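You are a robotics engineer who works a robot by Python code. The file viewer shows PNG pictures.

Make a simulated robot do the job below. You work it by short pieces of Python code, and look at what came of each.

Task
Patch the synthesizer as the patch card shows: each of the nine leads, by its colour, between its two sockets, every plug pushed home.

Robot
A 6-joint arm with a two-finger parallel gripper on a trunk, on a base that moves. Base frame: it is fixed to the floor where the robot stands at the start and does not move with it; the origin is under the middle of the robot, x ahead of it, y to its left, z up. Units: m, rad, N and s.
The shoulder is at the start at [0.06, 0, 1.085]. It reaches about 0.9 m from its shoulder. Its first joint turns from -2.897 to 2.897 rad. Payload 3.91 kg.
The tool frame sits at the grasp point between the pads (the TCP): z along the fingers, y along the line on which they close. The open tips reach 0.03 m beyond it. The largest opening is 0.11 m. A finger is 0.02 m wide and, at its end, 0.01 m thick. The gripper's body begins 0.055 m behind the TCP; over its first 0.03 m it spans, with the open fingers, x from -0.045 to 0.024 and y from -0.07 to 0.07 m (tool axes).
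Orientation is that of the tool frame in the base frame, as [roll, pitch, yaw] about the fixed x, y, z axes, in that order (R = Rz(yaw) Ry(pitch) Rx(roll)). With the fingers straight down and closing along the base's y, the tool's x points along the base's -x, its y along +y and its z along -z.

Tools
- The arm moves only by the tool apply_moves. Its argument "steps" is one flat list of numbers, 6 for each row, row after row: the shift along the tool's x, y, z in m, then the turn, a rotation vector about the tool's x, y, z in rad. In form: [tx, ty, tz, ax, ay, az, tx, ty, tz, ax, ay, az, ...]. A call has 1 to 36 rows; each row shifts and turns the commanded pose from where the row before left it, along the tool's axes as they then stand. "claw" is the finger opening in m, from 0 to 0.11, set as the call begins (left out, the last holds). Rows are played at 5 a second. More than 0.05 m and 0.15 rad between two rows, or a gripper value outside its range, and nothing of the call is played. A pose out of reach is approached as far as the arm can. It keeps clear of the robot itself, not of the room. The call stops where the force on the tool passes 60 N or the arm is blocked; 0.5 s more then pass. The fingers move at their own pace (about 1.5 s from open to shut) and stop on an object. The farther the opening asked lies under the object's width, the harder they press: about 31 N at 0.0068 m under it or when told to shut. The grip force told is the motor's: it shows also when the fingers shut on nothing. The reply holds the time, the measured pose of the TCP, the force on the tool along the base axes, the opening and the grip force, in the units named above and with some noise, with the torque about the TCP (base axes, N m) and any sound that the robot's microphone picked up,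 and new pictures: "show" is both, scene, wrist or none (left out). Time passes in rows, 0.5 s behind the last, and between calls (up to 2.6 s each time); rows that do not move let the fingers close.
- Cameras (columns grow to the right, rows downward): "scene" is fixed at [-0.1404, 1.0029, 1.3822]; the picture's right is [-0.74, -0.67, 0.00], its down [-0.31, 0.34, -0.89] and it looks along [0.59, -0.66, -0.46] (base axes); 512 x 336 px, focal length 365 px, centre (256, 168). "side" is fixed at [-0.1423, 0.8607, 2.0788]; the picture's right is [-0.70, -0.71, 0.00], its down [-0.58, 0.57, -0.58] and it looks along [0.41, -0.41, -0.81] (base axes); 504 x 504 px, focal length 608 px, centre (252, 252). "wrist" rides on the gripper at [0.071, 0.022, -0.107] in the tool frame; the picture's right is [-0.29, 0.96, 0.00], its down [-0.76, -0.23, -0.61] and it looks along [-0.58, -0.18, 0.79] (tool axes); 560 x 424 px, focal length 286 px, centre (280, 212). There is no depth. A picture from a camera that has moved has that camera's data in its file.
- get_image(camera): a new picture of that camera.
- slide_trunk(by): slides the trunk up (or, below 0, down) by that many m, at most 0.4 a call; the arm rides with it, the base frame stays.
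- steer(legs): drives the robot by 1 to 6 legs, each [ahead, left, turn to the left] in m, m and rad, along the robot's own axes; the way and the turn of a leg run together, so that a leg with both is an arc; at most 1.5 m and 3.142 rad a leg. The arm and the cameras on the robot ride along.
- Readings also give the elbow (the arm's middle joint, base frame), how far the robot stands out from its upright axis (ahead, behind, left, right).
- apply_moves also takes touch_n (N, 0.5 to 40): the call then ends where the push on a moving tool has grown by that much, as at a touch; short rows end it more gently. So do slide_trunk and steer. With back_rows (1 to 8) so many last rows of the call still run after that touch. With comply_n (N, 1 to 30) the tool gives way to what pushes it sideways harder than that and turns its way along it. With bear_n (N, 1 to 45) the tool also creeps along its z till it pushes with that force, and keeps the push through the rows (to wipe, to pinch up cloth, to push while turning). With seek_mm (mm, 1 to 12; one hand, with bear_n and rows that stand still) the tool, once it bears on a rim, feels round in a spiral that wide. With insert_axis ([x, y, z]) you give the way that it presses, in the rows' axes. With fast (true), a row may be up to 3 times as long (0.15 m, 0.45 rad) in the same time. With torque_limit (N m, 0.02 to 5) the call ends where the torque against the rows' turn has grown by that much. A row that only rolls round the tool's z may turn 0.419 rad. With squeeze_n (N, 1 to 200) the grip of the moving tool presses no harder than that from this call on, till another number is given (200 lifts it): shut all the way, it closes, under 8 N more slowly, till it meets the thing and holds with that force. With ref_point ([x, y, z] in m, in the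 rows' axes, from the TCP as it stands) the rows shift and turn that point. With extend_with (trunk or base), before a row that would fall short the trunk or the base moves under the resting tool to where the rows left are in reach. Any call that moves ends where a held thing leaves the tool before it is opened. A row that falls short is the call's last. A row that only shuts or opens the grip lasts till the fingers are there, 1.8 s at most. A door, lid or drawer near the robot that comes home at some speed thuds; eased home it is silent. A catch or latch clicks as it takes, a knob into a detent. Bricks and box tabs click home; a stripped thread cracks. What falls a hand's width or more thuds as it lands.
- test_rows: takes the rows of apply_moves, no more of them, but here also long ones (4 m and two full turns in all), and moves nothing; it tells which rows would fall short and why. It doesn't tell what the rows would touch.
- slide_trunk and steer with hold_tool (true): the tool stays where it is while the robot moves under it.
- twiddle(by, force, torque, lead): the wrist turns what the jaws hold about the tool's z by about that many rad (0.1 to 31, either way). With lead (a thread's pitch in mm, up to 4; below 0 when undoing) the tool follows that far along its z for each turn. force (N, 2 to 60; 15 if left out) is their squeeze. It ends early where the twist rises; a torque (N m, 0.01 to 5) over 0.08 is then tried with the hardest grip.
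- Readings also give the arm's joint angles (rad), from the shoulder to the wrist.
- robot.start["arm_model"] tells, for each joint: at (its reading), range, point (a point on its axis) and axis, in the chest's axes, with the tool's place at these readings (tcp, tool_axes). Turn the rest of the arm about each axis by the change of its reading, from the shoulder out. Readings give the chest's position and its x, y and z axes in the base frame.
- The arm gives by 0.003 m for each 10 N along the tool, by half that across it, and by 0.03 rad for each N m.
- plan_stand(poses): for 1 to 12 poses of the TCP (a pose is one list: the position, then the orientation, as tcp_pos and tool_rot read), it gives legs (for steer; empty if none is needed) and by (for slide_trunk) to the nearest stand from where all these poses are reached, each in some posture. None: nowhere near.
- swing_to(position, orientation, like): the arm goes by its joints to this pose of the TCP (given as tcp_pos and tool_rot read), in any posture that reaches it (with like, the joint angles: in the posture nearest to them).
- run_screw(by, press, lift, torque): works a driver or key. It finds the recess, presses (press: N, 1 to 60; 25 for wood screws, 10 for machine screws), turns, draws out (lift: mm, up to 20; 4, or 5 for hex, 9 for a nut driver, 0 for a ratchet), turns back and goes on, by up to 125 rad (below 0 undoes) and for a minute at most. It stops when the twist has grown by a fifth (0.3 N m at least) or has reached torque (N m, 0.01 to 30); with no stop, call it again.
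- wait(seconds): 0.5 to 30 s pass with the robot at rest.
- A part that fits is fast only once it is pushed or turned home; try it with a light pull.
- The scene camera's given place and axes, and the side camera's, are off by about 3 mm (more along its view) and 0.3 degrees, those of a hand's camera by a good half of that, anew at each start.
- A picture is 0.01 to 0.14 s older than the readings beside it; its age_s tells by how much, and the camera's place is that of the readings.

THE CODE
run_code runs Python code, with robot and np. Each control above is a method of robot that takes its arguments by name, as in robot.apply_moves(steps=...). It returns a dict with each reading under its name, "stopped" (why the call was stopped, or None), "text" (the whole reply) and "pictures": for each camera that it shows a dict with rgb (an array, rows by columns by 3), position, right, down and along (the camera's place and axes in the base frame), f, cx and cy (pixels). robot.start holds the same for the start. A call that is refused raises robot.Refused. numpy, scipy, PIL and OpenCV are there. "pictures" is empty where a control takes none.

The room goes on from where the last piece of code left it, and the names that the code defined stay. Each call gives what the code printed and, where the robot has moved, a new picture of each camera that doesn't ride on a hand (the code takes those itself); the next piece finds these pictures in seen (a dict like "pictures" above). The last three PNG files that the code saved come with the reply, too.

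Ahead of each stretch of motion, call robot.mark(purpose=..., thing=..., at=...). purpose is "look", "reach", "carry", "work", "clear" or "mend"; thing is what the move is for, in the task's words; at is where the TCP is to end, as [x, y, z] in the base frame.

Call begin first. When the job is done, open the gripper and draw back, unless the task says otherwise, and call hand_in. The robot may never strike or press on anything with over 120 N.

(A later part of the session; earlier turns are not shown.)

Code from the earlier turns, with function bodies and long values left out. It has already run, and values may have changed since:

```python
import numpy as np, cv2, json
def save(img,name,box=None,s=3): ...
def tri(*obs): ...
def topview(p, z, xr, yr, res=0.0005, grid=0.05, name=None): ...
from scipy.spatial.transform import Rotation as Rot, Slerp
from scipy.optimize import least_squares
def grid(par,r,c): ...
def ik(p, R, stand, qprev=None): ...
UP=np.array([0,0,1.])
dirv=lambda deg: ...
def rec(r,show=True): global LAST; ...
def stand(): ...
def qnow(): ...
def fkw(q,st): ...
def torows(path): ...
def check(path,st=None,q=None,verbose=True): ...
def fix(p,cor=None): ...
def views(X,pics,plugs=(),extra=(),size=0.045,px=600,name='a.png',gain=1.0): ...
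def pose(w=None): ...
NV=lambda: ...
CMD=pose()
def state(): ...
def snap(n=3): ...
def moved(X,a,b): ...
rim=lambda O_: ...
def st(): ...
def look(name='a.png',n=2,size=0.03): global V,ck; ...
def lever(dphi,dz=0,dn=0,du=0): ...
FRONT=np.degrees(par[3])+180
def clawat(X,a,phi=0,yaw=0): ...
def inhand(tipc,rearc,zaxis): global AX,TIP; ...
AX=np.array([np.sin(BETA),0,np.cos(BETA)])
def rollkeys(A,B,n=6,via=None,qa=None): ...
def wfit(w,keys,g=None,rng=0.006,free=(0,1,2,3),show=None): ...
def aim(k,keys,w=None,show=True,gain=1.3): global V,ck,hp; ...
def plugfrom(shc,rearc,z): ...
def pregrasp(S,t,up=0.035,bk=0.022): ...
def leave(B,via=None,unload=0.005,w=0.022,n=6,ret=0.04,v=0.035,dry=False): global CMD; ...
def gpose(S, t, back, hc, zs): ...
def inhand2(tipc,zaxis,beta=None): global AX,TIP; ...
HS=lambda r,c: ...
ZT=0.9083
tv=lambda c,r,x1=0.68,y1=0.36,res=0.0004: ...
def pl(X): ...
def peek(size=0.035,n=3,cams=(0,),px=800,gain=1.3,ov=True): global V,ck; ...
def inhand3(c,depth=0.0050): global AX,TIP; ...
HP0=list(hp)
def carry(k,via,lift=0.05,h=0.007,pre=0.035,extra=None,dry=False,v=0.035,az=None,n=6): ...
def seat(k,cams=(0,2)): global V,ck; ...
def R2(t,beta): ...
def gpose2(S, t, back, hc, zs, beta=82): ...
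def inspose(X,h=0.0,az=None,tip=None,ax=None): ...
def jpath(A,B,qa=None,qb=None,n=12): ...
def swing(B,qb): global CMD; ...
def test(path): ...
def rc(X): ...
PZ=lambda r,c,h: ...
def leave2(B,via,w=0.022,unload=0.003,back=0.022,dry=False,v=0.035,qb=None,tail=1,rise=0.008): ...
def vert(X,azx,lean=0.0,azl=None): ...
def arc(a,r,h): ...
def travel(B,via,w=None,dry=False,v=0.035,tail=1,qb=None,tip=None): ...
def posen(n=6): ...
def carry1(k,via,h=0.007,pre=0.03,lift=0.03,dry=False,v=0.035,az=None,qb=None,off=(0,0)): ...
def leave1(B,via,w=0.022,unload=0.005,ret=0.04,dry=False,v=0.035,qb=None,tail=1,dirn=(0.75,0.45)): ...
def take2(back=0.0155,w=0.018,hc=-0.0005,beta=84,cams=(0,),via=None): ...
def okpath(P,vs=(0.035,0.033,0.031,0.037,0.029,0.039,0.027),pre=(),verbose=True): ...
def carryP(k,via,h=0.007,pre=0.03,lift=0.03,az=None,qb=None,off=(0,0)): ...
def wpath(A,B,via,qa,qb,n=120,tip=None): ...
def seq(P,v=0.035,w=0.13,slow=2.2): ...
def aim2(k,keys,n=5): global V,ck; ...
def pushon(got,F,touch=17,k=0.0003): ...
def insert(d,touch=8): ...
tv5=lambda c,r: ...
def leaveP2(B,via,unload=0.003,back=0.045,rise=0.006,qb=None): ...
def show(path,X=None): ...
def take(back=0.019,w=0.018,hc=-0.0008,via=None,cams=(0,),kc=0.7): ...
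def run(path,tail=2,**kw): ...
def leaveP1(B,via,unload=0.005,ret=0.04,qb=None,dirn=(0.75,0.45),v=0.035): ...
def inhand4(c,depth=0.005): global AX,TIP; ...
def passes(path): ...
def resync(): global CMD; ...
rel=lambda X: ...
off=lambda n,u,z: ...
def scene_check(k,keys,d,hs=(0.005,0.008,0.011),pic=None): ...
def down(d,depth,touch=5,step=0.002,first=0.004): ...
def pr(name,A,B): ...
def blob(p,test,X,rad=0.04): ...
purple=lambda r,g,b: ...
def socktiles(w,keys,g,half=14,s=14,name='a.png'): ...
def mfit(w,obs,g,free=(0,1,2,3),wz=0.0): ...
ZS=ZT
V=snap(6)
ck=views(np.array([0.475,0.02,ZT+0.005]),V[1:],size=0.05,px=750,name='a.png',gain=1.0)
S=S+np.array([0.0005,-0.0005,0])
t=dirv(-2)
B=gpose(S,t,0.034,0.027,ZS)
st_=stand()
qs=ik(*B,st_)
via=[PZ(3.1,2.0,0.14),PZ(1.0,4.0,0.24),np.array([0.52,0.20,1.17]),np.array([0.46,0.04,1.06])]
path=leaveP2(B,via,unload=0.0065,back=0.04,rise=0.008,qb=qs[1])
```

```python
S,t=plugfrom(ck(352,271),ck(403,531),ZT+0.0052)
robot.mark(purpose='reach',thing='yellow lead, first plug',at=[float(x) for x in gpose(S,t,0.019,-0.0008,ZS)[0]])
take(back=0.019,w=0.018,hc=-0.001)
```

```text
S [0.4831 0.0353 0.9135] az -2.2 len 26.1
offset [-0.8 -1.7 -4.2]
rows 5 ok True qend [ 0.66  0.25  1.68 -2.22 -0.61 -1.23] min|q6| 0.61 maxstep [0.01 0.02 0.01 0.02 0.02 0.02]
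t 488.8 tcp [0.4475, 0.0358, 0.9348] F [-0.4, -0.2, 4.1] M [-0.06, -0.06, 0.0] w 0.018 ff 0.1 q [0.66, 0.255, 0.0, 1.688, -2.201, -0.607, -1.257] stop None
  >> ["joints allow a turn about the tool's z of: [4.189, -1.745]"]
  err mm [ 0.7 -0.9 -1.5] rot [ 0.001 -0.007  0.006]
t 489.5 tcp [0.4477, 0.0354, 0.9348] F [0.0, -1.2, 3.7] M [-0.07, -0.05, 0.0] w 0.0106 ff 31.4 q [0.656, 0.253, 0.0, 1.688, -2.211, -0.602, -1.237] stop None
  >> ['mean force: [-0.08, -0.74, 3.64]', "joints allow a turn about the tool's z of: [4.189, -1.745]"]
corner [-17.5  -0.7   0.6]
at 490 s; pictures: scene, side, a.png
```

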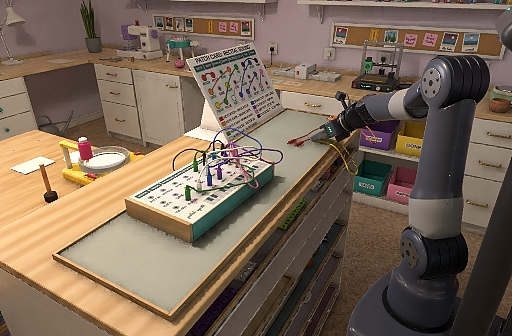

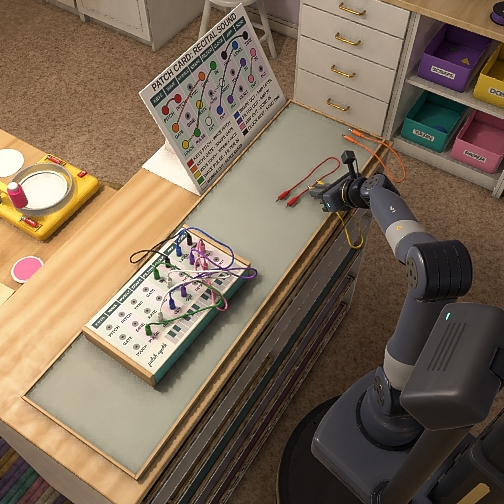

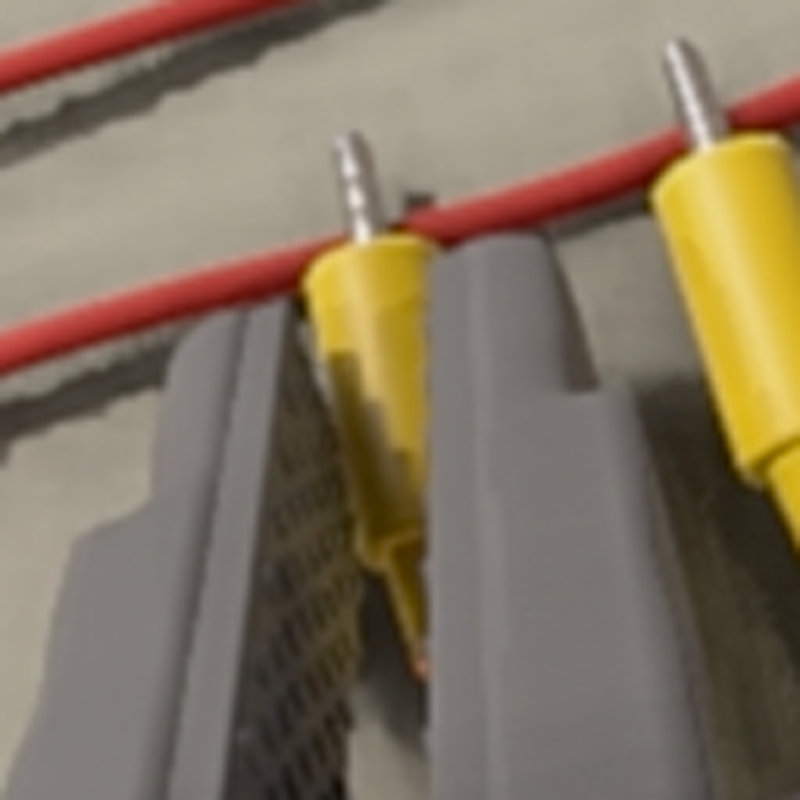

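```python
inhand3(ck(349,137),depth=0.0054); resync()
k=(1,2); st_=stand()
for da in (-45,-55,-62):
    E=inspose(grid(HP0,*k),0.008,az=FRONT+da); print(da,np.round(ik(*E,st_)[0],2),np.round(ik(E[0]+UP*0.05,E[1],st_)[0],2))
def atq(X,w,q0):
    st_=stand(); res=lambda x:(lambda p,R:p+R@TIP-X)(*fkw(np.concatenate([x,w]),st_))
    f_=least_squares(res,q0[:3]); q=np.concatenate([f_.x,w]); return fkw(q,st_),q,np.linalg.norm(f_.fun)
for X in ([0.42,0.76,1.47],[0.40,0.75,1.42]):
    for w in ([-0.9,1.3,0.8],[-0.8,1.5,1.0],[-1.0,1.0,0.6]):
        M,qm,e=atq(np.array(X),np.array(w),np.array([-0.8,0.3,0.9])); print(X,w,np.round(qm,2),round(e,4),'z',np.round(M[1][:,2],2),'plug',np.round(M[1]@AX,2))
```

```text
TIP [13.7 -0.9 51.6] beyond low corner 19.3
resync [ 0.005 -0.003 -0.006] [-0.3 -0.  -2. ]
-45 [-0.82  0.63  0.82 -0.66  1.59  1.4 ] [-0.82  0.65  0.64 -0.67  1.72  1.3 ]
-55 [-0.82  0.72  0.68 -0.67  1.74  1.5 ] [-0.82  0.75  0.47 -0.7   1.87  1.39]
-62 [-0.82  0.78  0.57 -0.68  1.85  1.57] [-0.82  0.84  0.32 -0.73  1.99  1.44]
[0.42, 0.76, 1.47] [-0.9, 1.3, 0.8] [-1.18  0.87 -0.54 -0.9   1.3   0.8 ] 0.073 z [0.95 0.32 0.06] plug [ 0.67  0.56 -0.48]
[0.42, 0.76, 1.47] [-0.8, 1.5, 1.0] [-1.17  0.87 -0.64 -0.8   1.5   1.  ] 0.1064 z [ 0.93  0.36 -0.09] plug [ 0.53  0.7  -0.48]
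[0.42, 0.76, 1.47] [-1.0, 1.0, 0.6] [-1.15  0.87 -0.41 -1.    1.    0.6 ] 0.0248 z [0.91 0.31 0.28] plug [ 0.84  0.41 -0.36]
[0.4, 0.75, 1.42] [-0.9, 1.3, 0.8] [-1.19  0.89 -0.54 -0.9   1.3   0.8 ] 0.0239 z [0.94 0.33 0.04] plug [ 0.66  0.56 -0.5 ]
[0.4, 0.75, 1.42] [-0.8, 1.5, 1.0] [-1.18  0.9  -0.64 -0.8   1.5   1.  ] 0.0573 z [ 0.92  0.37 -0.11] plug [ 0.52  0.69 -0.5 ]
[0.4, 0.75, 1.42] [-1.0, 1.0, 0.6] [-1.17  0.62  0.08 -1.    1.    0.6 ] 0.0 z [0.92 0.36 0.12] plug [ 0.79  0.33 -0.52]
at 490 s; pictures: none, as the robot has not moved
```

```python
M,qm,e=atq(np.array([0.41,0.765,1.385]),np.array([-1.0,0.95,0.55]),np.array([-1.0,0.5,0.5])); print(np.round(qm,2),e,np.round(M[1][:,2],2),np.round(M[1]@AX,2))
def highP(M,qm,via,lift=0.03):
    A=(CMD[0]+UP*lift,CMD[1]); qa=ik(*A,stand(),qnow())
    return [(CMD[0]+UP*lift*f,CMD[1]) for f in np.linspace(0,1,8)[:-1]]+wpath(A,M,via,qa,qm,n=160)
via=[np.array([0.46,0.0,1.42]),np.array([0.48,0.02,1.64]),np.array([0.50,0.60,1.60]),np.array([0.43,0.74,1.47])]
P=highP(M,qm,via); path=seq(P,v=0.046,slow=1.6); print(len(path))
Q=check(path); print(np.round(Q[::2],2).T); print(np.round([p+R@TIP for p,R in path[::2]],2).T); print(np.round([R@AX for p,R in path[::2]],1).T); test(path)
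```

```text
[-1.15  0.58  0.24 -1.    0.95  0.55] 2.897035519913265e-11 [0.92 0.39 0.08] [ 0.79  0.26 -0.55]
44
rows 43 ok True qend [-1.15  0.58  0.24 -1.    0.95  0.55] min|q6| 0.02 maxstep [0.09 0.07 0.06 0.08 0.05 0.1 ]
[[ 0.66  0.66  0.66  0.65  0.61  0.55  0.45  0.32  0.18  0.03 -0.13 -0.3  -0.48 -0.64 -0.76 -0.85 -0.94 -1.01 -1.07 -1.11 -1.14 -1.15]
 [ 0.25  0.15  0.04 -0.02 -0.05 -0.06 -0.05 -0.04 -0.02 -0.    0.03  0.07  0.12  0.19  0.25  0.31  0.38  0.44  0.49  0.54  0.56  0.58]
 [ 1.69  1.63  1.6   1.54  1.45  1.35  1.24  1.14  1.07  1.01  0.96  0.91  0.85  0.78  0.71  0.64  0.56  0.48  0.4   0.33  0.28  0.25]
 [-2.21 -2.27 -2.18 -2.08 -1.98 -1.9  -1.86 -1.85 -1.85 -1.85 -1.85 -1.85 -1.83 -1.78 -1.71 -1.62 -1.53 -1.44 -1.34 -1.23 -1.13 -1.02]
 [-0.6  -0.63 -0.56 -0.49 -0.41 -0.33 -0.23 -0.14 -0.06  0.02  0.1   0.18  0.26  0.35  0.42  0.48  0.55  0.62  0.7   0.78  0.86  0.93]
 [-1.24 -1.07 -0.95 -0.82 -0.7  -0.6  -0.54 -0.53 -0.53 -0.53 -0.53 -0.52 -0.5  -0.44 -0.35 -0.24 -0.13 -0.01  0.12  0.25  0.39  0.52]]
[[0.5  0.49 0.49 0.48 0.48 0.48 0.48 0.48 0.48 0.48 0.47 0.47 0.47 0.46 0.46 0.45 0.45 0.44 0.43 0.43 0.42 0.41]
 [0.04 0.03 0.03 0.03 0.04 0.06 0.09 0.13 0.18 0.24 0.3  0.36 0.43 0.5  0.55 0.59 0.64 0.68 0.71 0.73 0.75 0.76]
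 [0.91 0.99 1.08 1.17 1.25 1.33 1.4  1.45 1.49 1.51 1.53 1.54 1.54 1.53 1.52 1.51 1.5  1.48 1.46 1.43 1.41 1.39]]
[[ 1.   1.   0.9  0.8  0.7  0.6  0.5  0.5  0.4  0.4  0.4  0.4  0.5  0.6  0.7  0.8  0.9  1.   1.   1.   0.9  0.8]
 [-0.  -0.1 -0.2 -0.3 -0.4 -0.5 -0.5 -0.5 -0.5 -0.5 -0.4 -0.4 -0.4 -0.4 -0.4 -0.4 -0.3 -0.3 -0.1 -0.   0.1  0.2]
 [ 0.   0.1  0.3  0.4  0.6  0.6  0.7  0.8  0.8  0.8  0.8  0.8  0.7  0.7  0.5  0.4  0.2  0.1 -0.1 -0.3 -0.4 -0.5]]
every row is in reach
at 490 s; pictures: scene, side
```

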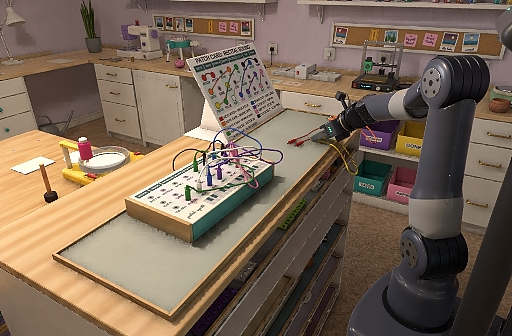

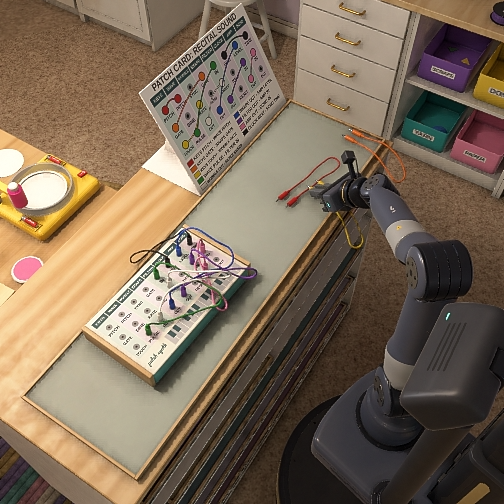

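```python
tips=np.array([p+R@TIP for p,R in P]); i1=int(np.argmax(tips[:,2]>1.47)); print(i1,tips[i1])
path=seq(P[:i1+1],v=0.044,slow=1.3); print(len(path)); Q=check(path); print(np.round(Q[-1],2))
if passes(path):
    robot.mark(purpose='carry',thing='yellow lead, lifted over the other leads',at=[float(x) for x in path[-1][0]])
    r=run(path,tail=0)
    V=snap(2); save(V[2]['rgb'],'s.png',None,2); save(V[1]['rgb'],'t.png',None,2)
```

```text
63 [0.4765 0.1597 1.4737]
17
rows 16 ok True qend [ 0.25 -0.03  1.1  -1.85 -0.1  -0.53] min|q6| 0.10 maxstep [0.07 0.06 0.06 0.07 0.05 0.09]
[ 0.25 -0.03  1.1  -1.85 -0.1  -0.53]
rows 16 ok True qend [ 0.25 -0.03  1.1  -1.85 -0.1  -0.53] min|q6| 0.10 maxstep [0.07 0.06 0.06 0.07 0.05 0.09]
t 493.7 tcp [0.4401, 0.1739, 1.4348] F [0.1, 0.5, -0.7] M [0.01, 0.01, -0.02] w 0.0106 ff 31.0 q [0.25, -0.03, 0.0, 1.112, -1.77, -0.101, -0.609] stop None
  >> ["joints allow a turn about the tool's z of: [3.665, -2.443]"]
  err mm [ 3.3  0.2 -4.8] rot [-0.003  0.006  0.003]
at 496 s; pictures: scene, side, s.png, t.png
```

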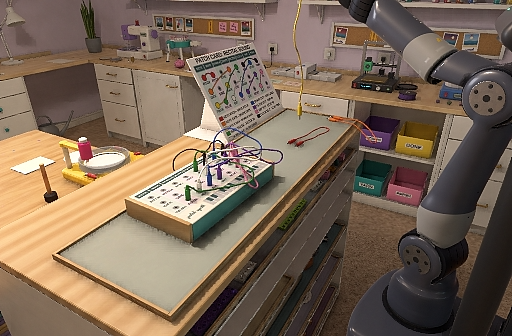

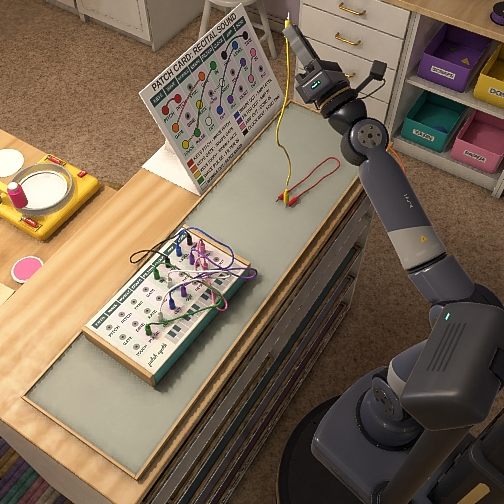

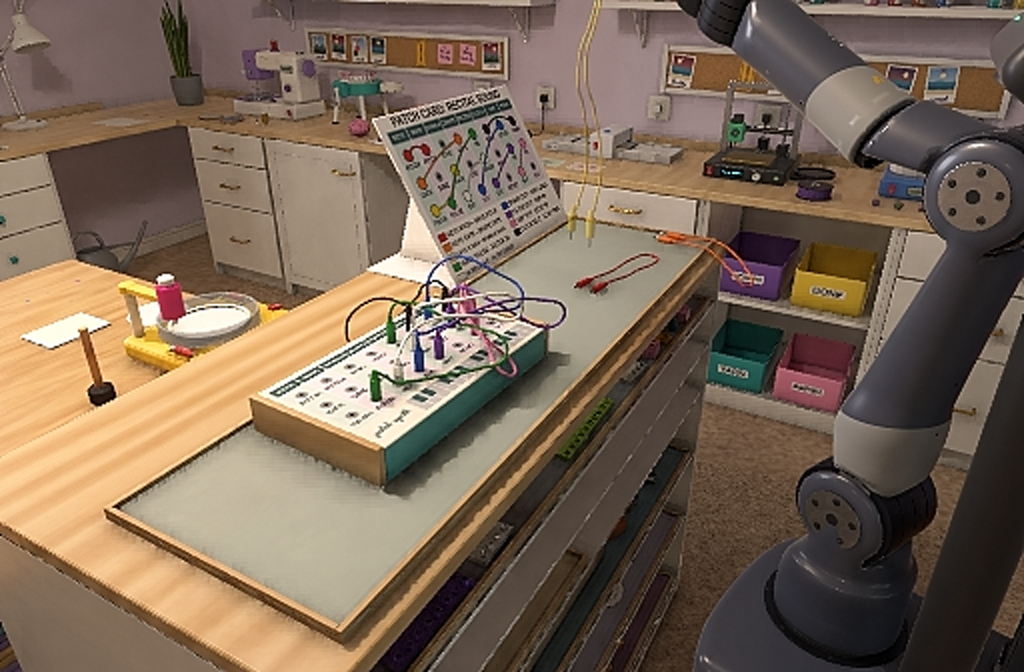

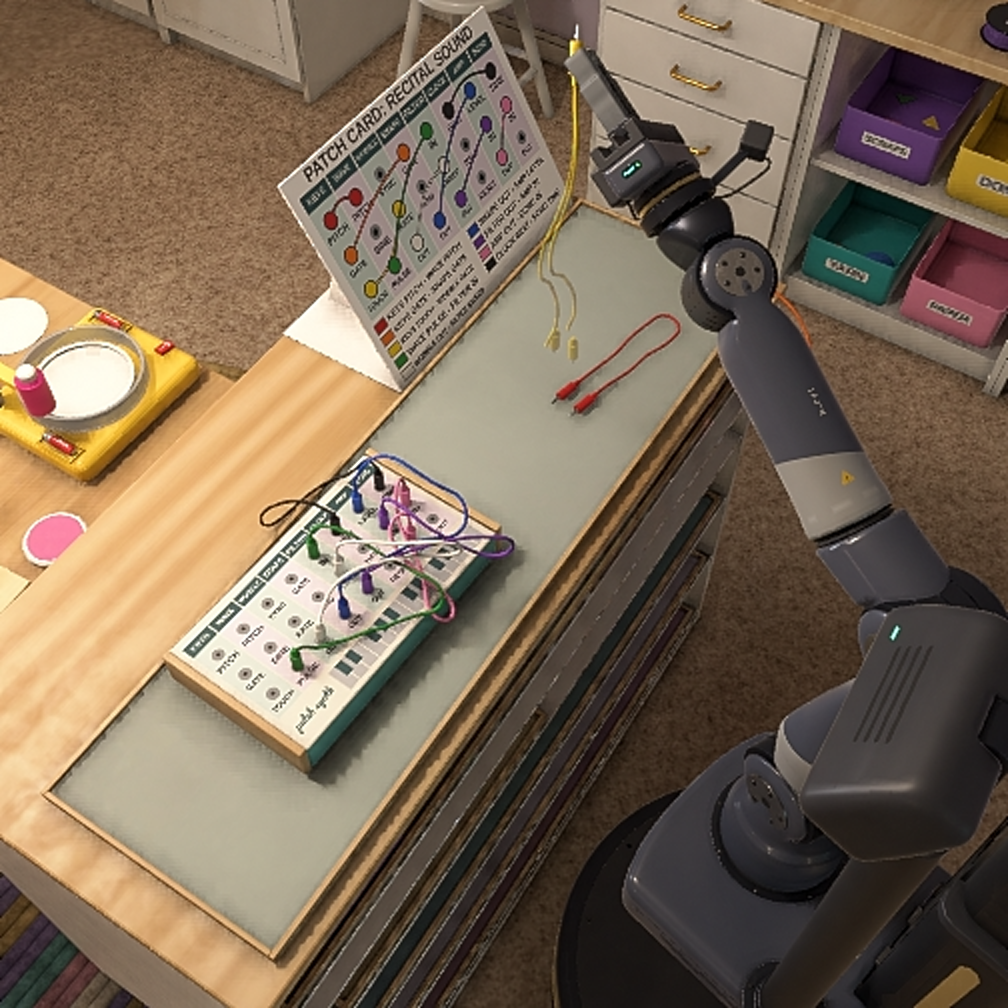

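```python
def lowyellow(p,box):
    im=p['rgb'].astype(int); x0,y0,x1,y1=box; s=im[y0:y1,x0:x1]; m=((s[...,0]-s[...,2]>75)&(s[...,1]-s[...,2]>65)&(s[...,0]>130)&(s[...,0]-s[...,1]<55)).astype(np.uint8)
    yy,xx=np.nonzero(m); sel=yy>yy.max()-3; return x0+xx[sel].mean()+.5,y0+yy.max()+.5
for i in range(12):
    a=robot.get_image(camera='scene'); b=robot.get_image(camera='side')
    pa,pb=a['pictures']['scene'],b['pictures']['side']
    ua=lowyellow(pa,(270,95,320,130)); ub=lowyellow(pb,(262,150,310,215))
    X,e=tri((fix(pa),*ua),(fix(pb),*ub)); print(a.get('time_s'),np.round(ua),np.round(ub),np.round(X,3),e)
p_,R_=pose(); print(p_+R_@TIP,p_+R_@(TIP-AX*0.052))
```

```text
None [286. 112.] [272. 210.] [0.419 0.255 1.072] [0.0061, 0.0061]
None [296. 116.] [284. 190.] [0.456 0.169 1.034] [0.0011, 0.0011]
None [291. 108.] [278. 184.] [0.467 0.179 1.058] [0.0008, 0.0008]
None [291. 110.] [278. 188.] [0.461 0.186 1.055] [0.0013, 0.0013]
None [291. 110.] [278. 190.] [0.456 0.193 1.055] [0.0009, 0.0009]
None [291. 112.] [277. 192.] [0.453 0.197 1.054] [0.0008, 0.0008]
None [291. 112.] [278. 194.] [0.45  0.199 1.055] [0.0014, 0.0014]
None [292. 112.] [277. 194.] [0.449 0.2   1.052] [0.0007, 0.0007]
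None [292. 112.] [278. 196.] [0.446 0.202 1.054] [0.0011, 0.0011]
None [292. 112.] [278. 196.] [0.447 0.202 1.053] [0.0013, 0.0013]
None [292. 112.] [278. 196.] [0.447 0.202 1.053] [0.0015, 0.0015]
None [292. 112.] [278. 196.] [0.447 0.203 1.053] [0.0013, 0.0013]
[0.4793 0.1601 1.4686] [0.4567 0.1843 1.4286]
at 503 s; pictures: none, as the robot has not moved
```

```python
M,qm,e=atq(np.array([0.42,0.765,1.315]),np.array([-0.95,1.1,0.7]),np.array([-1.0,0.5,0.5])); print(np.round(qm,2),e,np.round(M[1][:,2],2),np.round(M[1]@AX,2))
qa=ik(*CMD,stand(),qnow()); print(qa)
via=[np.array([0.48,0.25,1.55]),np.array([0.48,0.58,1.53]),np.array([0.43,0.75,1.42])]
P=wpath(CMD,M,via,qa,qm,n=160); path=seq(P,v=0.044,slow=1.4); print(len(path))
Q=check(path); print(np.round(Q[::2],2).T); print(np.round([p+R@(TIP-AX*0.052) for p,R in path[::2]],2).T); print(np.round([R@AX for p,R in path[::2]],1).T); test(path)
```

```text
[-1.15  0.59  0.3  -0.95  1.1   0.7 ] 6.724985975595863e-13 [ 0.94  0.33 -0.12] [ 0.67  0.24 -0.7 ]
[ 0.2509 -0.0294  1.1006 -1.8451 -0.0986 -0.5305]
28
rows 27 ok True qend [-1.15  0.59  0.3  -0.95  1.1   0.7 ] min|q6| 0.01 maxstep [0.1  0.04 0.05 0.08 0.07 0.08]
[[ 0.25  0.11 -0.08 -0.28 -0.47 -0.61 -0.73 -0.84 -0.93 -1.01 -1.07 -1.12 -1.14 -1.15]
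 [-0.03 -0.01  0.    0.03  0.07  0.12  0.17  0.23  0.3   0.37  0.44  0.51  0.56  0.58]
 [ 1.11  1.06  1.02  0.99  0.95  0.9   0.85  0.78  0.69  0.6   0.5   0.42  0.35  0.31]
 [-1.77 -1.84 -1.84 -1.84 -1.8  -1.73 -1.65 -1.57 -1.48 -1.38 -1.28 -1.18 -1.07 -0.97]
 [-0.1   0.01  0.12  0.23  0.33  0.41  0.49  0.56  0.64  0.72  0.81  0.9   0.99  1.08]
 [-0.61 -0.53 -0.53 -0.52 -0.46 -0.37 -0.26 -0.15 -0.03  0.1   0.24  0.38  0.53  0.67]]
[[0.45 0.46 0.46 0.45 0.44 0.43 0.42 0.41 0.41 0.4  0.39 0.39 0.38 0.38]
 [0.18 0.23 0.29 0.36 0.43 0.49 0.54 0.59 0.63 0.67 0.7  0.73 0.75 0.75]
 [1.43 1.46 1.47 1.48 1.48 1.47 1.47 1.47 1.46 1.44 1.43 1.41 1.38 1.36]]
[[ 0.4  0.4  0.4  0.5  0.5  0.7  0.8  0.9  0.9  1.   1.   0.9  0.8  0.7]
 [-0.5 -0.5 -0.5 -0.5 -0.5 -0.5 -0.5 -0.4 -0.4 -0.3 -0.1 -0.   0.1  0.2]
 [ 0.8  0.8  0.8  0.7  0.7  0.6  0.4  0.3  0.1 -0.1 -0.3 -0.4 -0.6 -0.7]]
every row is in reach
at 503 s; pictures: scene, side
```

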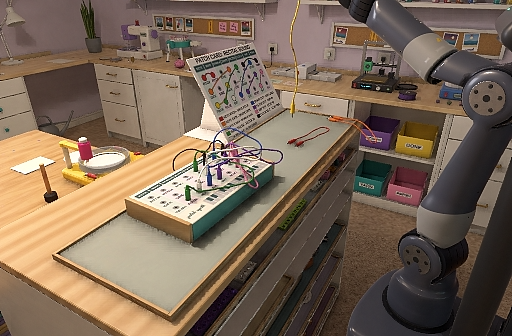

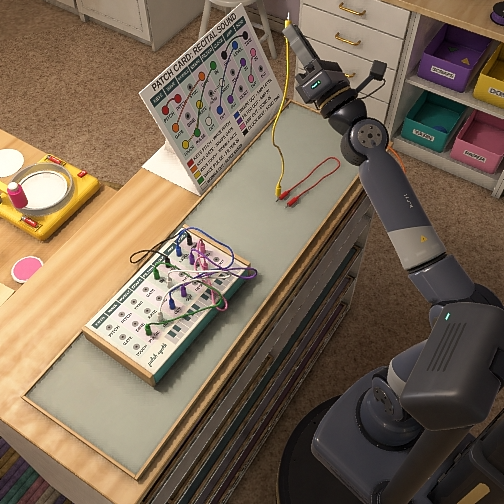

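```python
robot.mark(purpose='carry',thing='yellow lead, across to the left of the synthesizer',at=[float(x) for x in path[-1][0]])
r=run(path,tail=0)
for i in range(4): V=snap(1)
save(V[2]['rgb'],'s.png',None,2); save(V[1]['rgb'],'t.png',None,2)
```

```text
rows 27 ok True qend [-1.15  0.59  0.3  -0.95  1.1   0.7 ] min|q6| 0.01 maxstep [0.1  0.04 0.05 0.08 0.07 0.08]
t 504.0 tcp [0.4412, 0.2085, 1.4536] F [-0.6, 0.3, 0.2] M [0.01, -0.04, -0.02] w 0.0106 ff 30.7 q [0.131, -0.021, 0.0, 1.073, -1.705, -0.009, -0.668] stop None
  >> ["out of reach, approached as far as the arm can: row 2 (row 2: the arm can't take that pose from this posture; short by 0.005 m and 0.017 rad)", "joints allow a turn about the tool's z of: [5.411, -3.491]"]
  err mm [  69.8 -539.5  119.6] rot [-2.376 -0.565 -0.686]
at 506 s; pictures: scene, side, s.png, t.png
```

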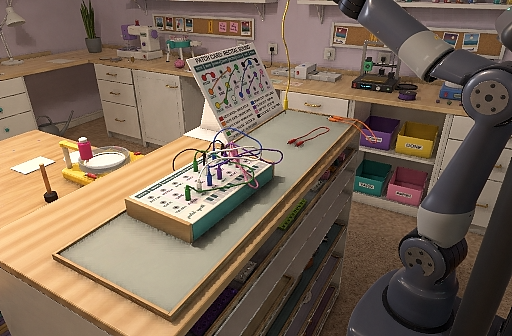

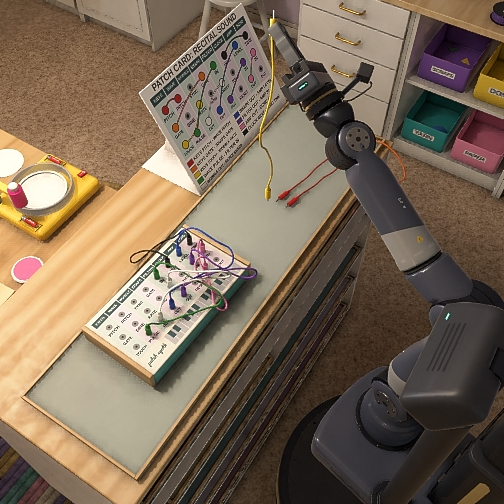

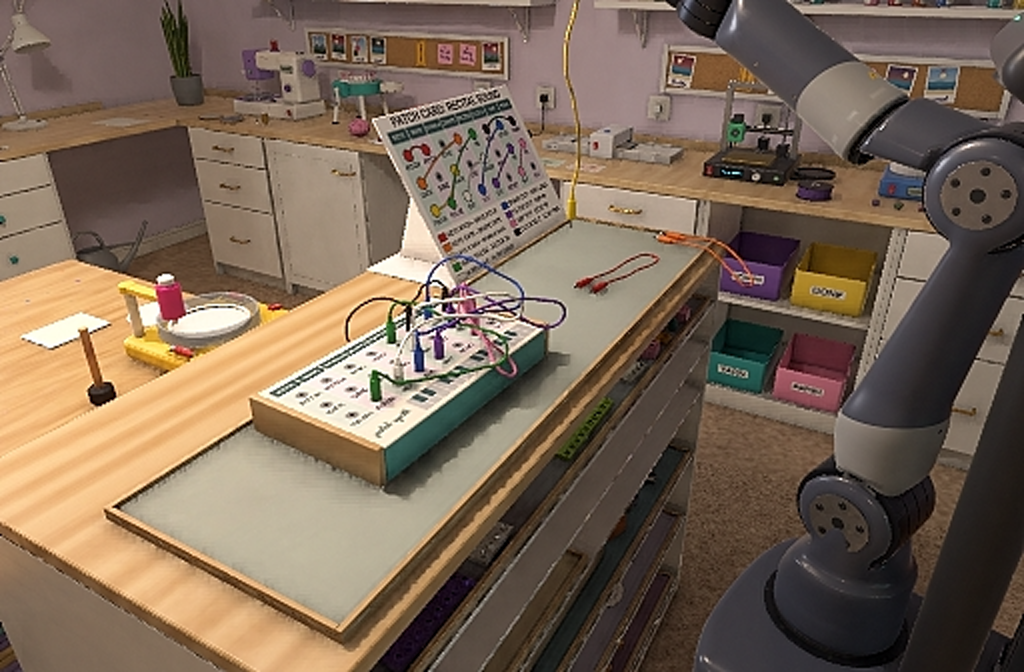

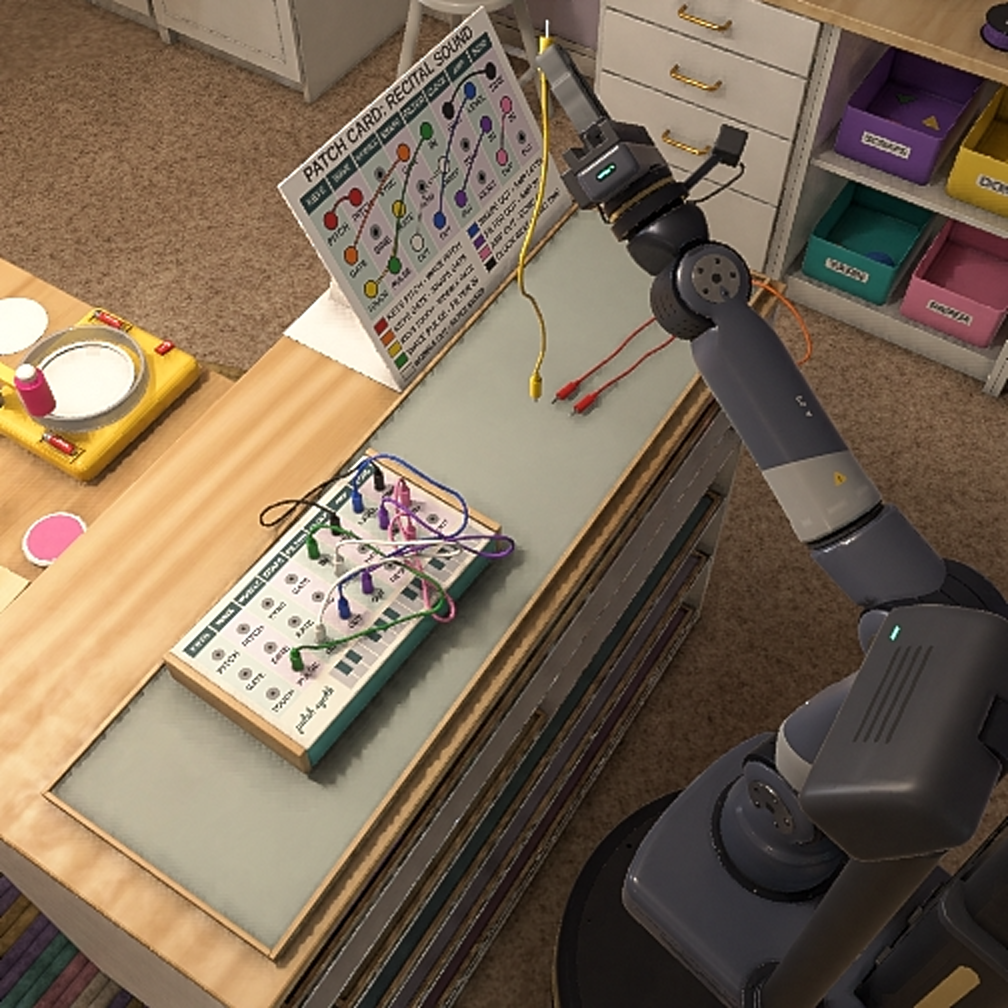

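```python
qa=qnow(); CMD=fkw(qa,stand()); print(qa,np.round(CMD[0]-pose()[0],4))
qa2=qa.copy(); qa2[4]=0.0005
via=[np.array([0.48,0.30,1.55]),np.array([0.48,0.58,1.53]),np.array([0.43,0.75,1.42])]
def wpath_q(qa,qb,via,n=160,tip=None,g6=lambda f:f,g5=lambda f:f):
    tip=TIP if tip is None else tip; st=stand(); A=fkw(qa,st); B=fkw(qb,st); pts=[A[0]+A[1]@tip]+[np.array(v,float) for v in via]+[B[0]+B[1]@tip]; out=[]; q=qa.copy()
    for f in np.linspace(0,1,n+1):
        Pz=list(pts)
        while len(Pz)>1: Pz=[(1-f)*u+f*v for u,v in zip(Pz[:-1],Pz[1:])]
        w=qa[3:]+(qb[3:]-qa[3:])*np.array([g5(f),g6(f),g5(f)])
        q=np.concatenate([least_squares(lambda x:(lambda p,R:p+R@tip-Pz[0])(*fkw(np.concatenate([x,w]),st)),q[:3]).x,w]); out.append(fkw(q,st))
    return out
P=wpath_q(qa,qm,via,g6=lambda f:1-(1-f)**2.5,g5=lambda f:f**1.3); path=seq(P,v=0.044,slow=1.0); path[0]=CMD; print(len(path))
Q=check(path); print(np.round(Q[:6],2).T); print(np.round([p+R@(TIP-AX*0.052) for p,R in path[::2]],2).T); test(path)
```

```text
[ 0.131 -0.021  1.073 -1.705 -0.009 -0.668] [-0.0033  0.0002  0.0011]
23
rows 22 ok True qend [-1.15  0.59  0.3  -0.95  1.1   0.7 ] min|q6| 0.01 maxstep [0.12 0.06 0.08 0.06 0.13 0.11]
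[[ 0.13  0.06 -0.06 -0.18 -0.28 -0.38]
 [-0.02 -0.01  0.01  0.03  0.05  0.08]
 [ 1.07  1.05  1.02  0.98  0.93  0.88]
 [-1.7  -1.7  -1.68 -1.65 -1.63 -1.6 ]
 [-0.01  0.07  0.2   0.31  0.4   0.49]
 [-0.67 -0.65 -0.62 -0.57 -0.53 -0.49]]
[[0.46 0.46 0.46 0.45 0.44 0.43 0.42 0.41 0.4  0.39 0.39 0.39]
 [0.22 0.27 0.33 0.39 0.45 0.51 0.57 0.62 0.67 0.72 0.75 0.75]
 [1.45 1.47 1.49 1.5  1.5  1.5  1.5  1.48 1.46 1.42 1.38 1.35]]
every row is in reach
at 506 s; pictures: scene, side
```

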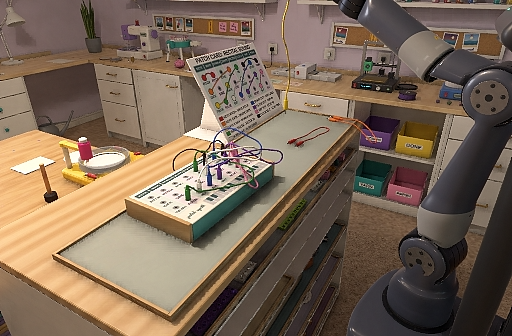

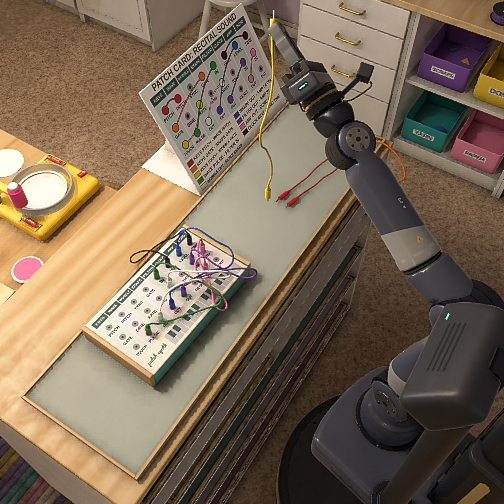

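```python
def go(path,tail=0,head=0,**kw):
    global CMD
    assert check(path) is not None
    rows=torows(path)
    rows=np.concatenate([np.zeros((head,6)),rows,np.zeros((tail,6))]); short=False
    for i in range(0,len(rows),36):
        r=rec(robot.apply_moves(steps=[float(x) for x in rows[i:i+36].ravel()],**kw))
        short='out of reach' in r['text']
        if r['stopped'] or short: break
    p,R=pose(); print('  err mm',np.round((p-path[-1][0])*1000,1),'rot',np.round(Rot.from_matrix(R@path[-1][1].T).as_rotvec(),3))
    CMD=(p,R) if (r['stopped'] or short) else path[-1]
    return r
robot.mark(purpose='carry',thing='yellow lead, across to the left of the synthesizer',at=[float(x) for x in path[-1][0]])
r=run(path,tail=0)
for i in range(4): V=snap(1)
save(V[2]['rgb'],'s.png',None,2); save(V[1]['rgb'],'t.png',None,2)
```

```text
rows 22 ok True qend [-1.15  0.59  0.3  -0.95  1.1   0.7 ] min|q6| 0.01 maxstep [0.12 0.06 0.08 0.06 0.13 0.11]
t 511.8 tcp [0.3726, 0.7505, 1.3356] F [0.3, 0.1, -0.3] M [-0.02, -0.02, 0.0] w 0.0104 ff 31.0 q [-1.154, 0.588, 0.0, 0.291, -0.944, 1.107, 0.686] stop None
  >> ["joints allow a turn about the tool's z of: [2.269, -3.665]"]
  err mm [-0.6  1.2  1. ] rot [-0.007 -0.001  0.004]
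at 514 s; pictures: scene, side, s.png, t.png
```

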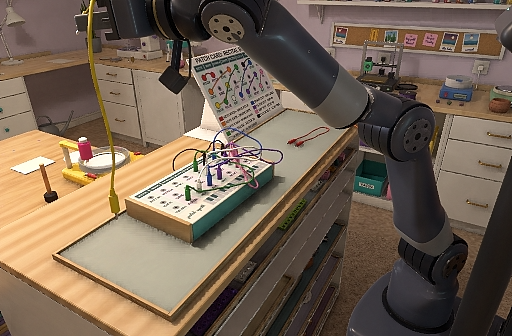

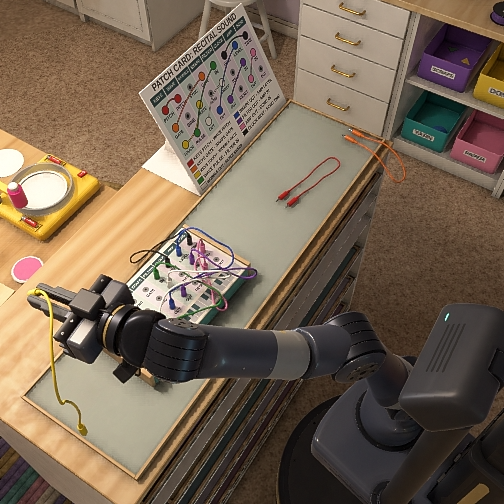

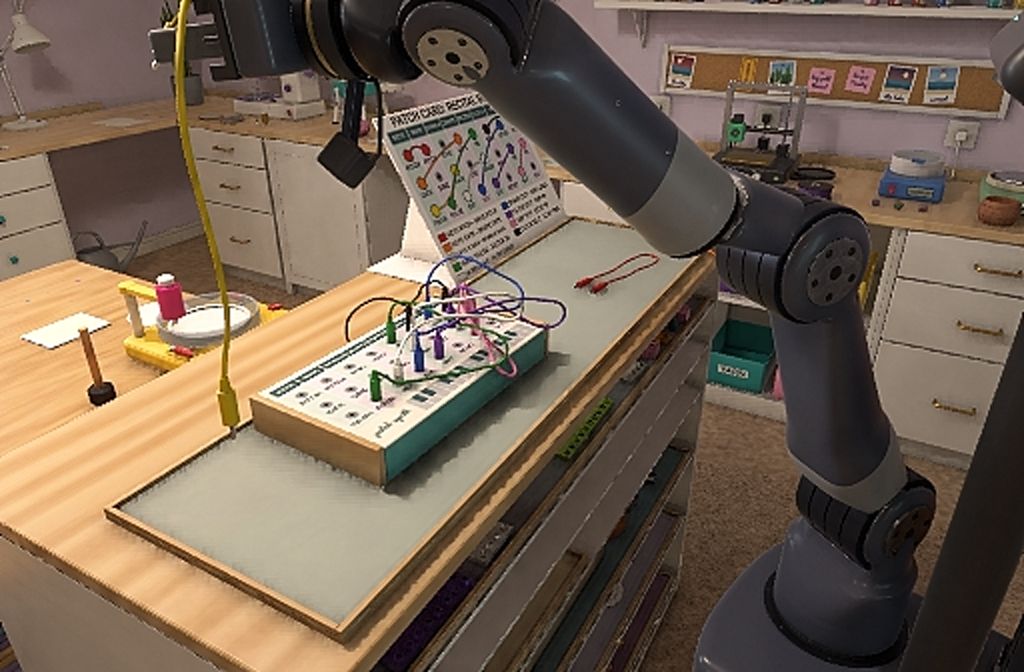

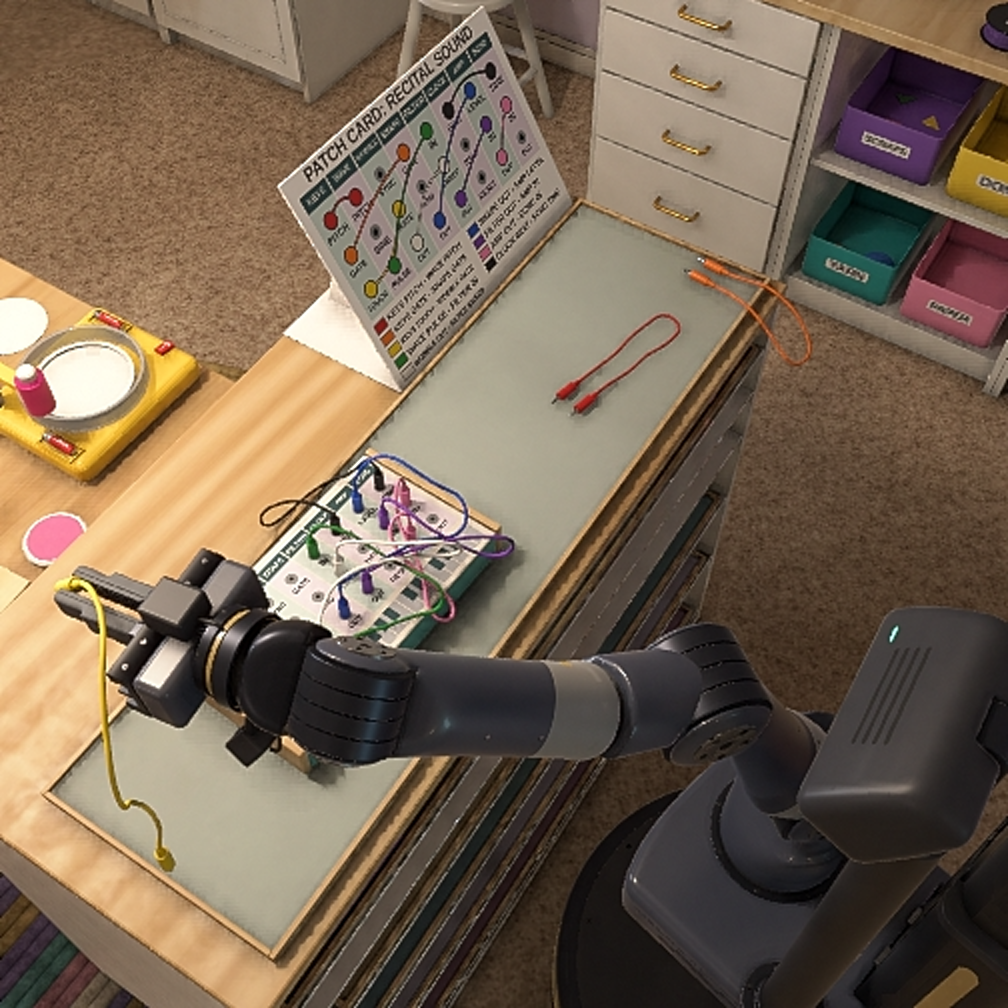

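```python
print(tri((fix(V[2]),117,219),(fix(V[1]),85,434))); print(tri((fix(V[2]),115,212),(fix(V[1]),83.5,431.5)))
p_,R_=pose(); print(p_+R_@TIP)
k=(1,2); az=FRONT-55; pre=0.05
E=inspose(grid(HP0,*k),0.008,az=az); B1=(E[0]+UP*pre+NV()*0.003,E[1]); qb=ik(*B1,stand())[0]; qa=ik(*CMD,stand(),qnow())
via=[np.array([0.44,0.745,1.17]),np.array([0.46,0.66,1.10]),PZ(0.9,1.9,0.11)]
P=wpath(CMD,B1,via,qa,qb)+[(B1[0]+(E[0]-B1[0])*f,E[1]) for f in np.linspace(0,1,12)[1:]]
path=seq(P,v=0.028); print(len(path)); show(path,TIP); print(np.round([p+R@TIP for p,R in path[::2]],2).T)
```

```text
(array([0.2944, 0.8189, 1.0825]), [0.0005, 0.0005])
(array([0.2946, 0.8191, 1.0944]), [0.0001, 0.0001])
[0.4193 0.7663 1.3159]
17
rows 16 ok True qend [-0.82  0.72  0.68 -0.67  1.74  1.5 ] min|q6| 1.11 maxstep [0.04 0.05 0.1  0.02 0.08 0.07]
[[ 0.59  0.58  0.57  0.57  0.58  0.62  0.68  0.74  0.72]
 [-0.94 -0.93 -0.9  -0.86 -0.82 -0.78 -0.74 -0.69 -0.67]
 [ 1.11  1.17  1.27  1.38  1.5   1.63  1.77  1.83  1.74]
 [ 0.69  0.75  0.84  0.94  1.04  1.16  1.29  1.43  1.5 ]]
[[1.6, -3.4, 360.1], [1.4, -3.1, 314.2], [1.3, -2.5, 256.4], [1.1, -1.6, 204.8], [1.0, -0.5, 160.7], [1.0, 0.7, 121.7], [0.9, 1.7, 85.7], [1.0, 2.0, 40.5], [1.0, 2.0, 7.1]]
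body low [306, 279, 246, 218, 196, 176, 156, 118, 84]
every row is in reach
[[0.42 0.43 0.44 0.45 0.46 0.47 0.47 0.48 0.47]
 [0.76 0.76 0.73 0.7  0.66 0.61 0.58 0.56 0.56]
 [1.31 1.27 1.21 1.16 1.12 1.08 1.04 1.   0.96]]
at 514 s; pictures: scene, side
```

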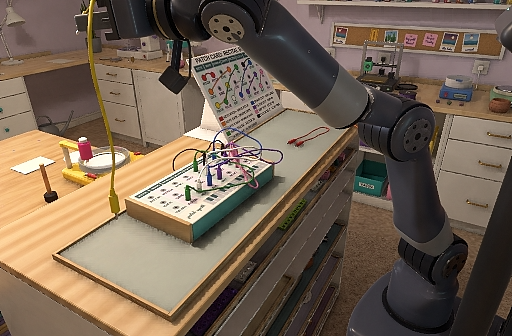

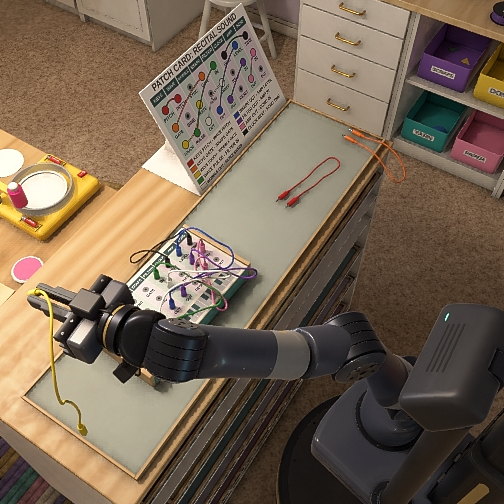

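```python
via=[np.array([0.445,0.735,1.19]),np.array([0.465,0.64,1.11]),PZ(0.9,1.9,0.11)]
P=wpath(CMD,B1,via,qa,qb)+[(B1[0]+(E[0]-B1[0])*f,E[1]) for f in np.linspace(0,1,12)[1:]]
path=seq(P,v=0.026); print(np.round([p+R@TIP for p,R in path[::2]],2).T)
if passes(path):
    robot.mark(purpose='carry',thing='yellow lead, first plug to WOBBLE RATE',at=[float(x) for x in path[-1][0]])
    r=run(path)
    hp=list(HP0); V=snap(3); save(V[0]['rgb'],'w.png',None,2)
    d=aim(k,[(1,1),(1,2),(0,1),(0,2),(0,3)],gain=1.0)
```

```text
[[0.42 0.43 0.44 0.45 0.46 0.47 0.47 0.48 0.47]
 [0.76 0.75 0.73 0.7  0.66 0.62 0.58 0.56 0.56]
 [1.31 1.27 1.22 1.18 1.14 1.1  1.06 1.02 0.97]]
rows 17 ok True qend [-0.82  0.72  0.68 -0.67  1.74  1.5 ] min|q6| 1.11 maxstep [0.03 0.06 0.09 0.02 0.08 0.07]
t 517.7 tcp [0.4613, 0.5796, 1.0135] F [0.3, -0.5, -0.8] M [0.0, 0.01, 0.04] w 0.0104 ff 30.8 q [-0.82, 0.71, 0.0, 0.679, -0.67, 1.744, 1.497] stop None
  >> ['mean force: [0.01, -0.14, -0.45]', "joints allow a turn about the tool's z of: [1.396, -4.363]"]
  err mm [0.8 0.3 2.7] rot [0.001 0.003 0.005]
[((1, 1), 65, [0.1, -0.0]), ((1, 2), 50, [-0.2, -0.1]), ((0, 1), 63, [-0.0, 0.0]), ((0, 2), 57, [-0.3, -0.1]), ((0, 3), 40, [0.6, 0.2])]
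[0.4826 0.508  0.9542 0.1675 0.038  0.038 ]
hole-tip n,u,z [ -0.94   0.26 -10.33] axis [-0.003  0.002]
at 521 s; pictures: scene, side, w.png, a.png
```

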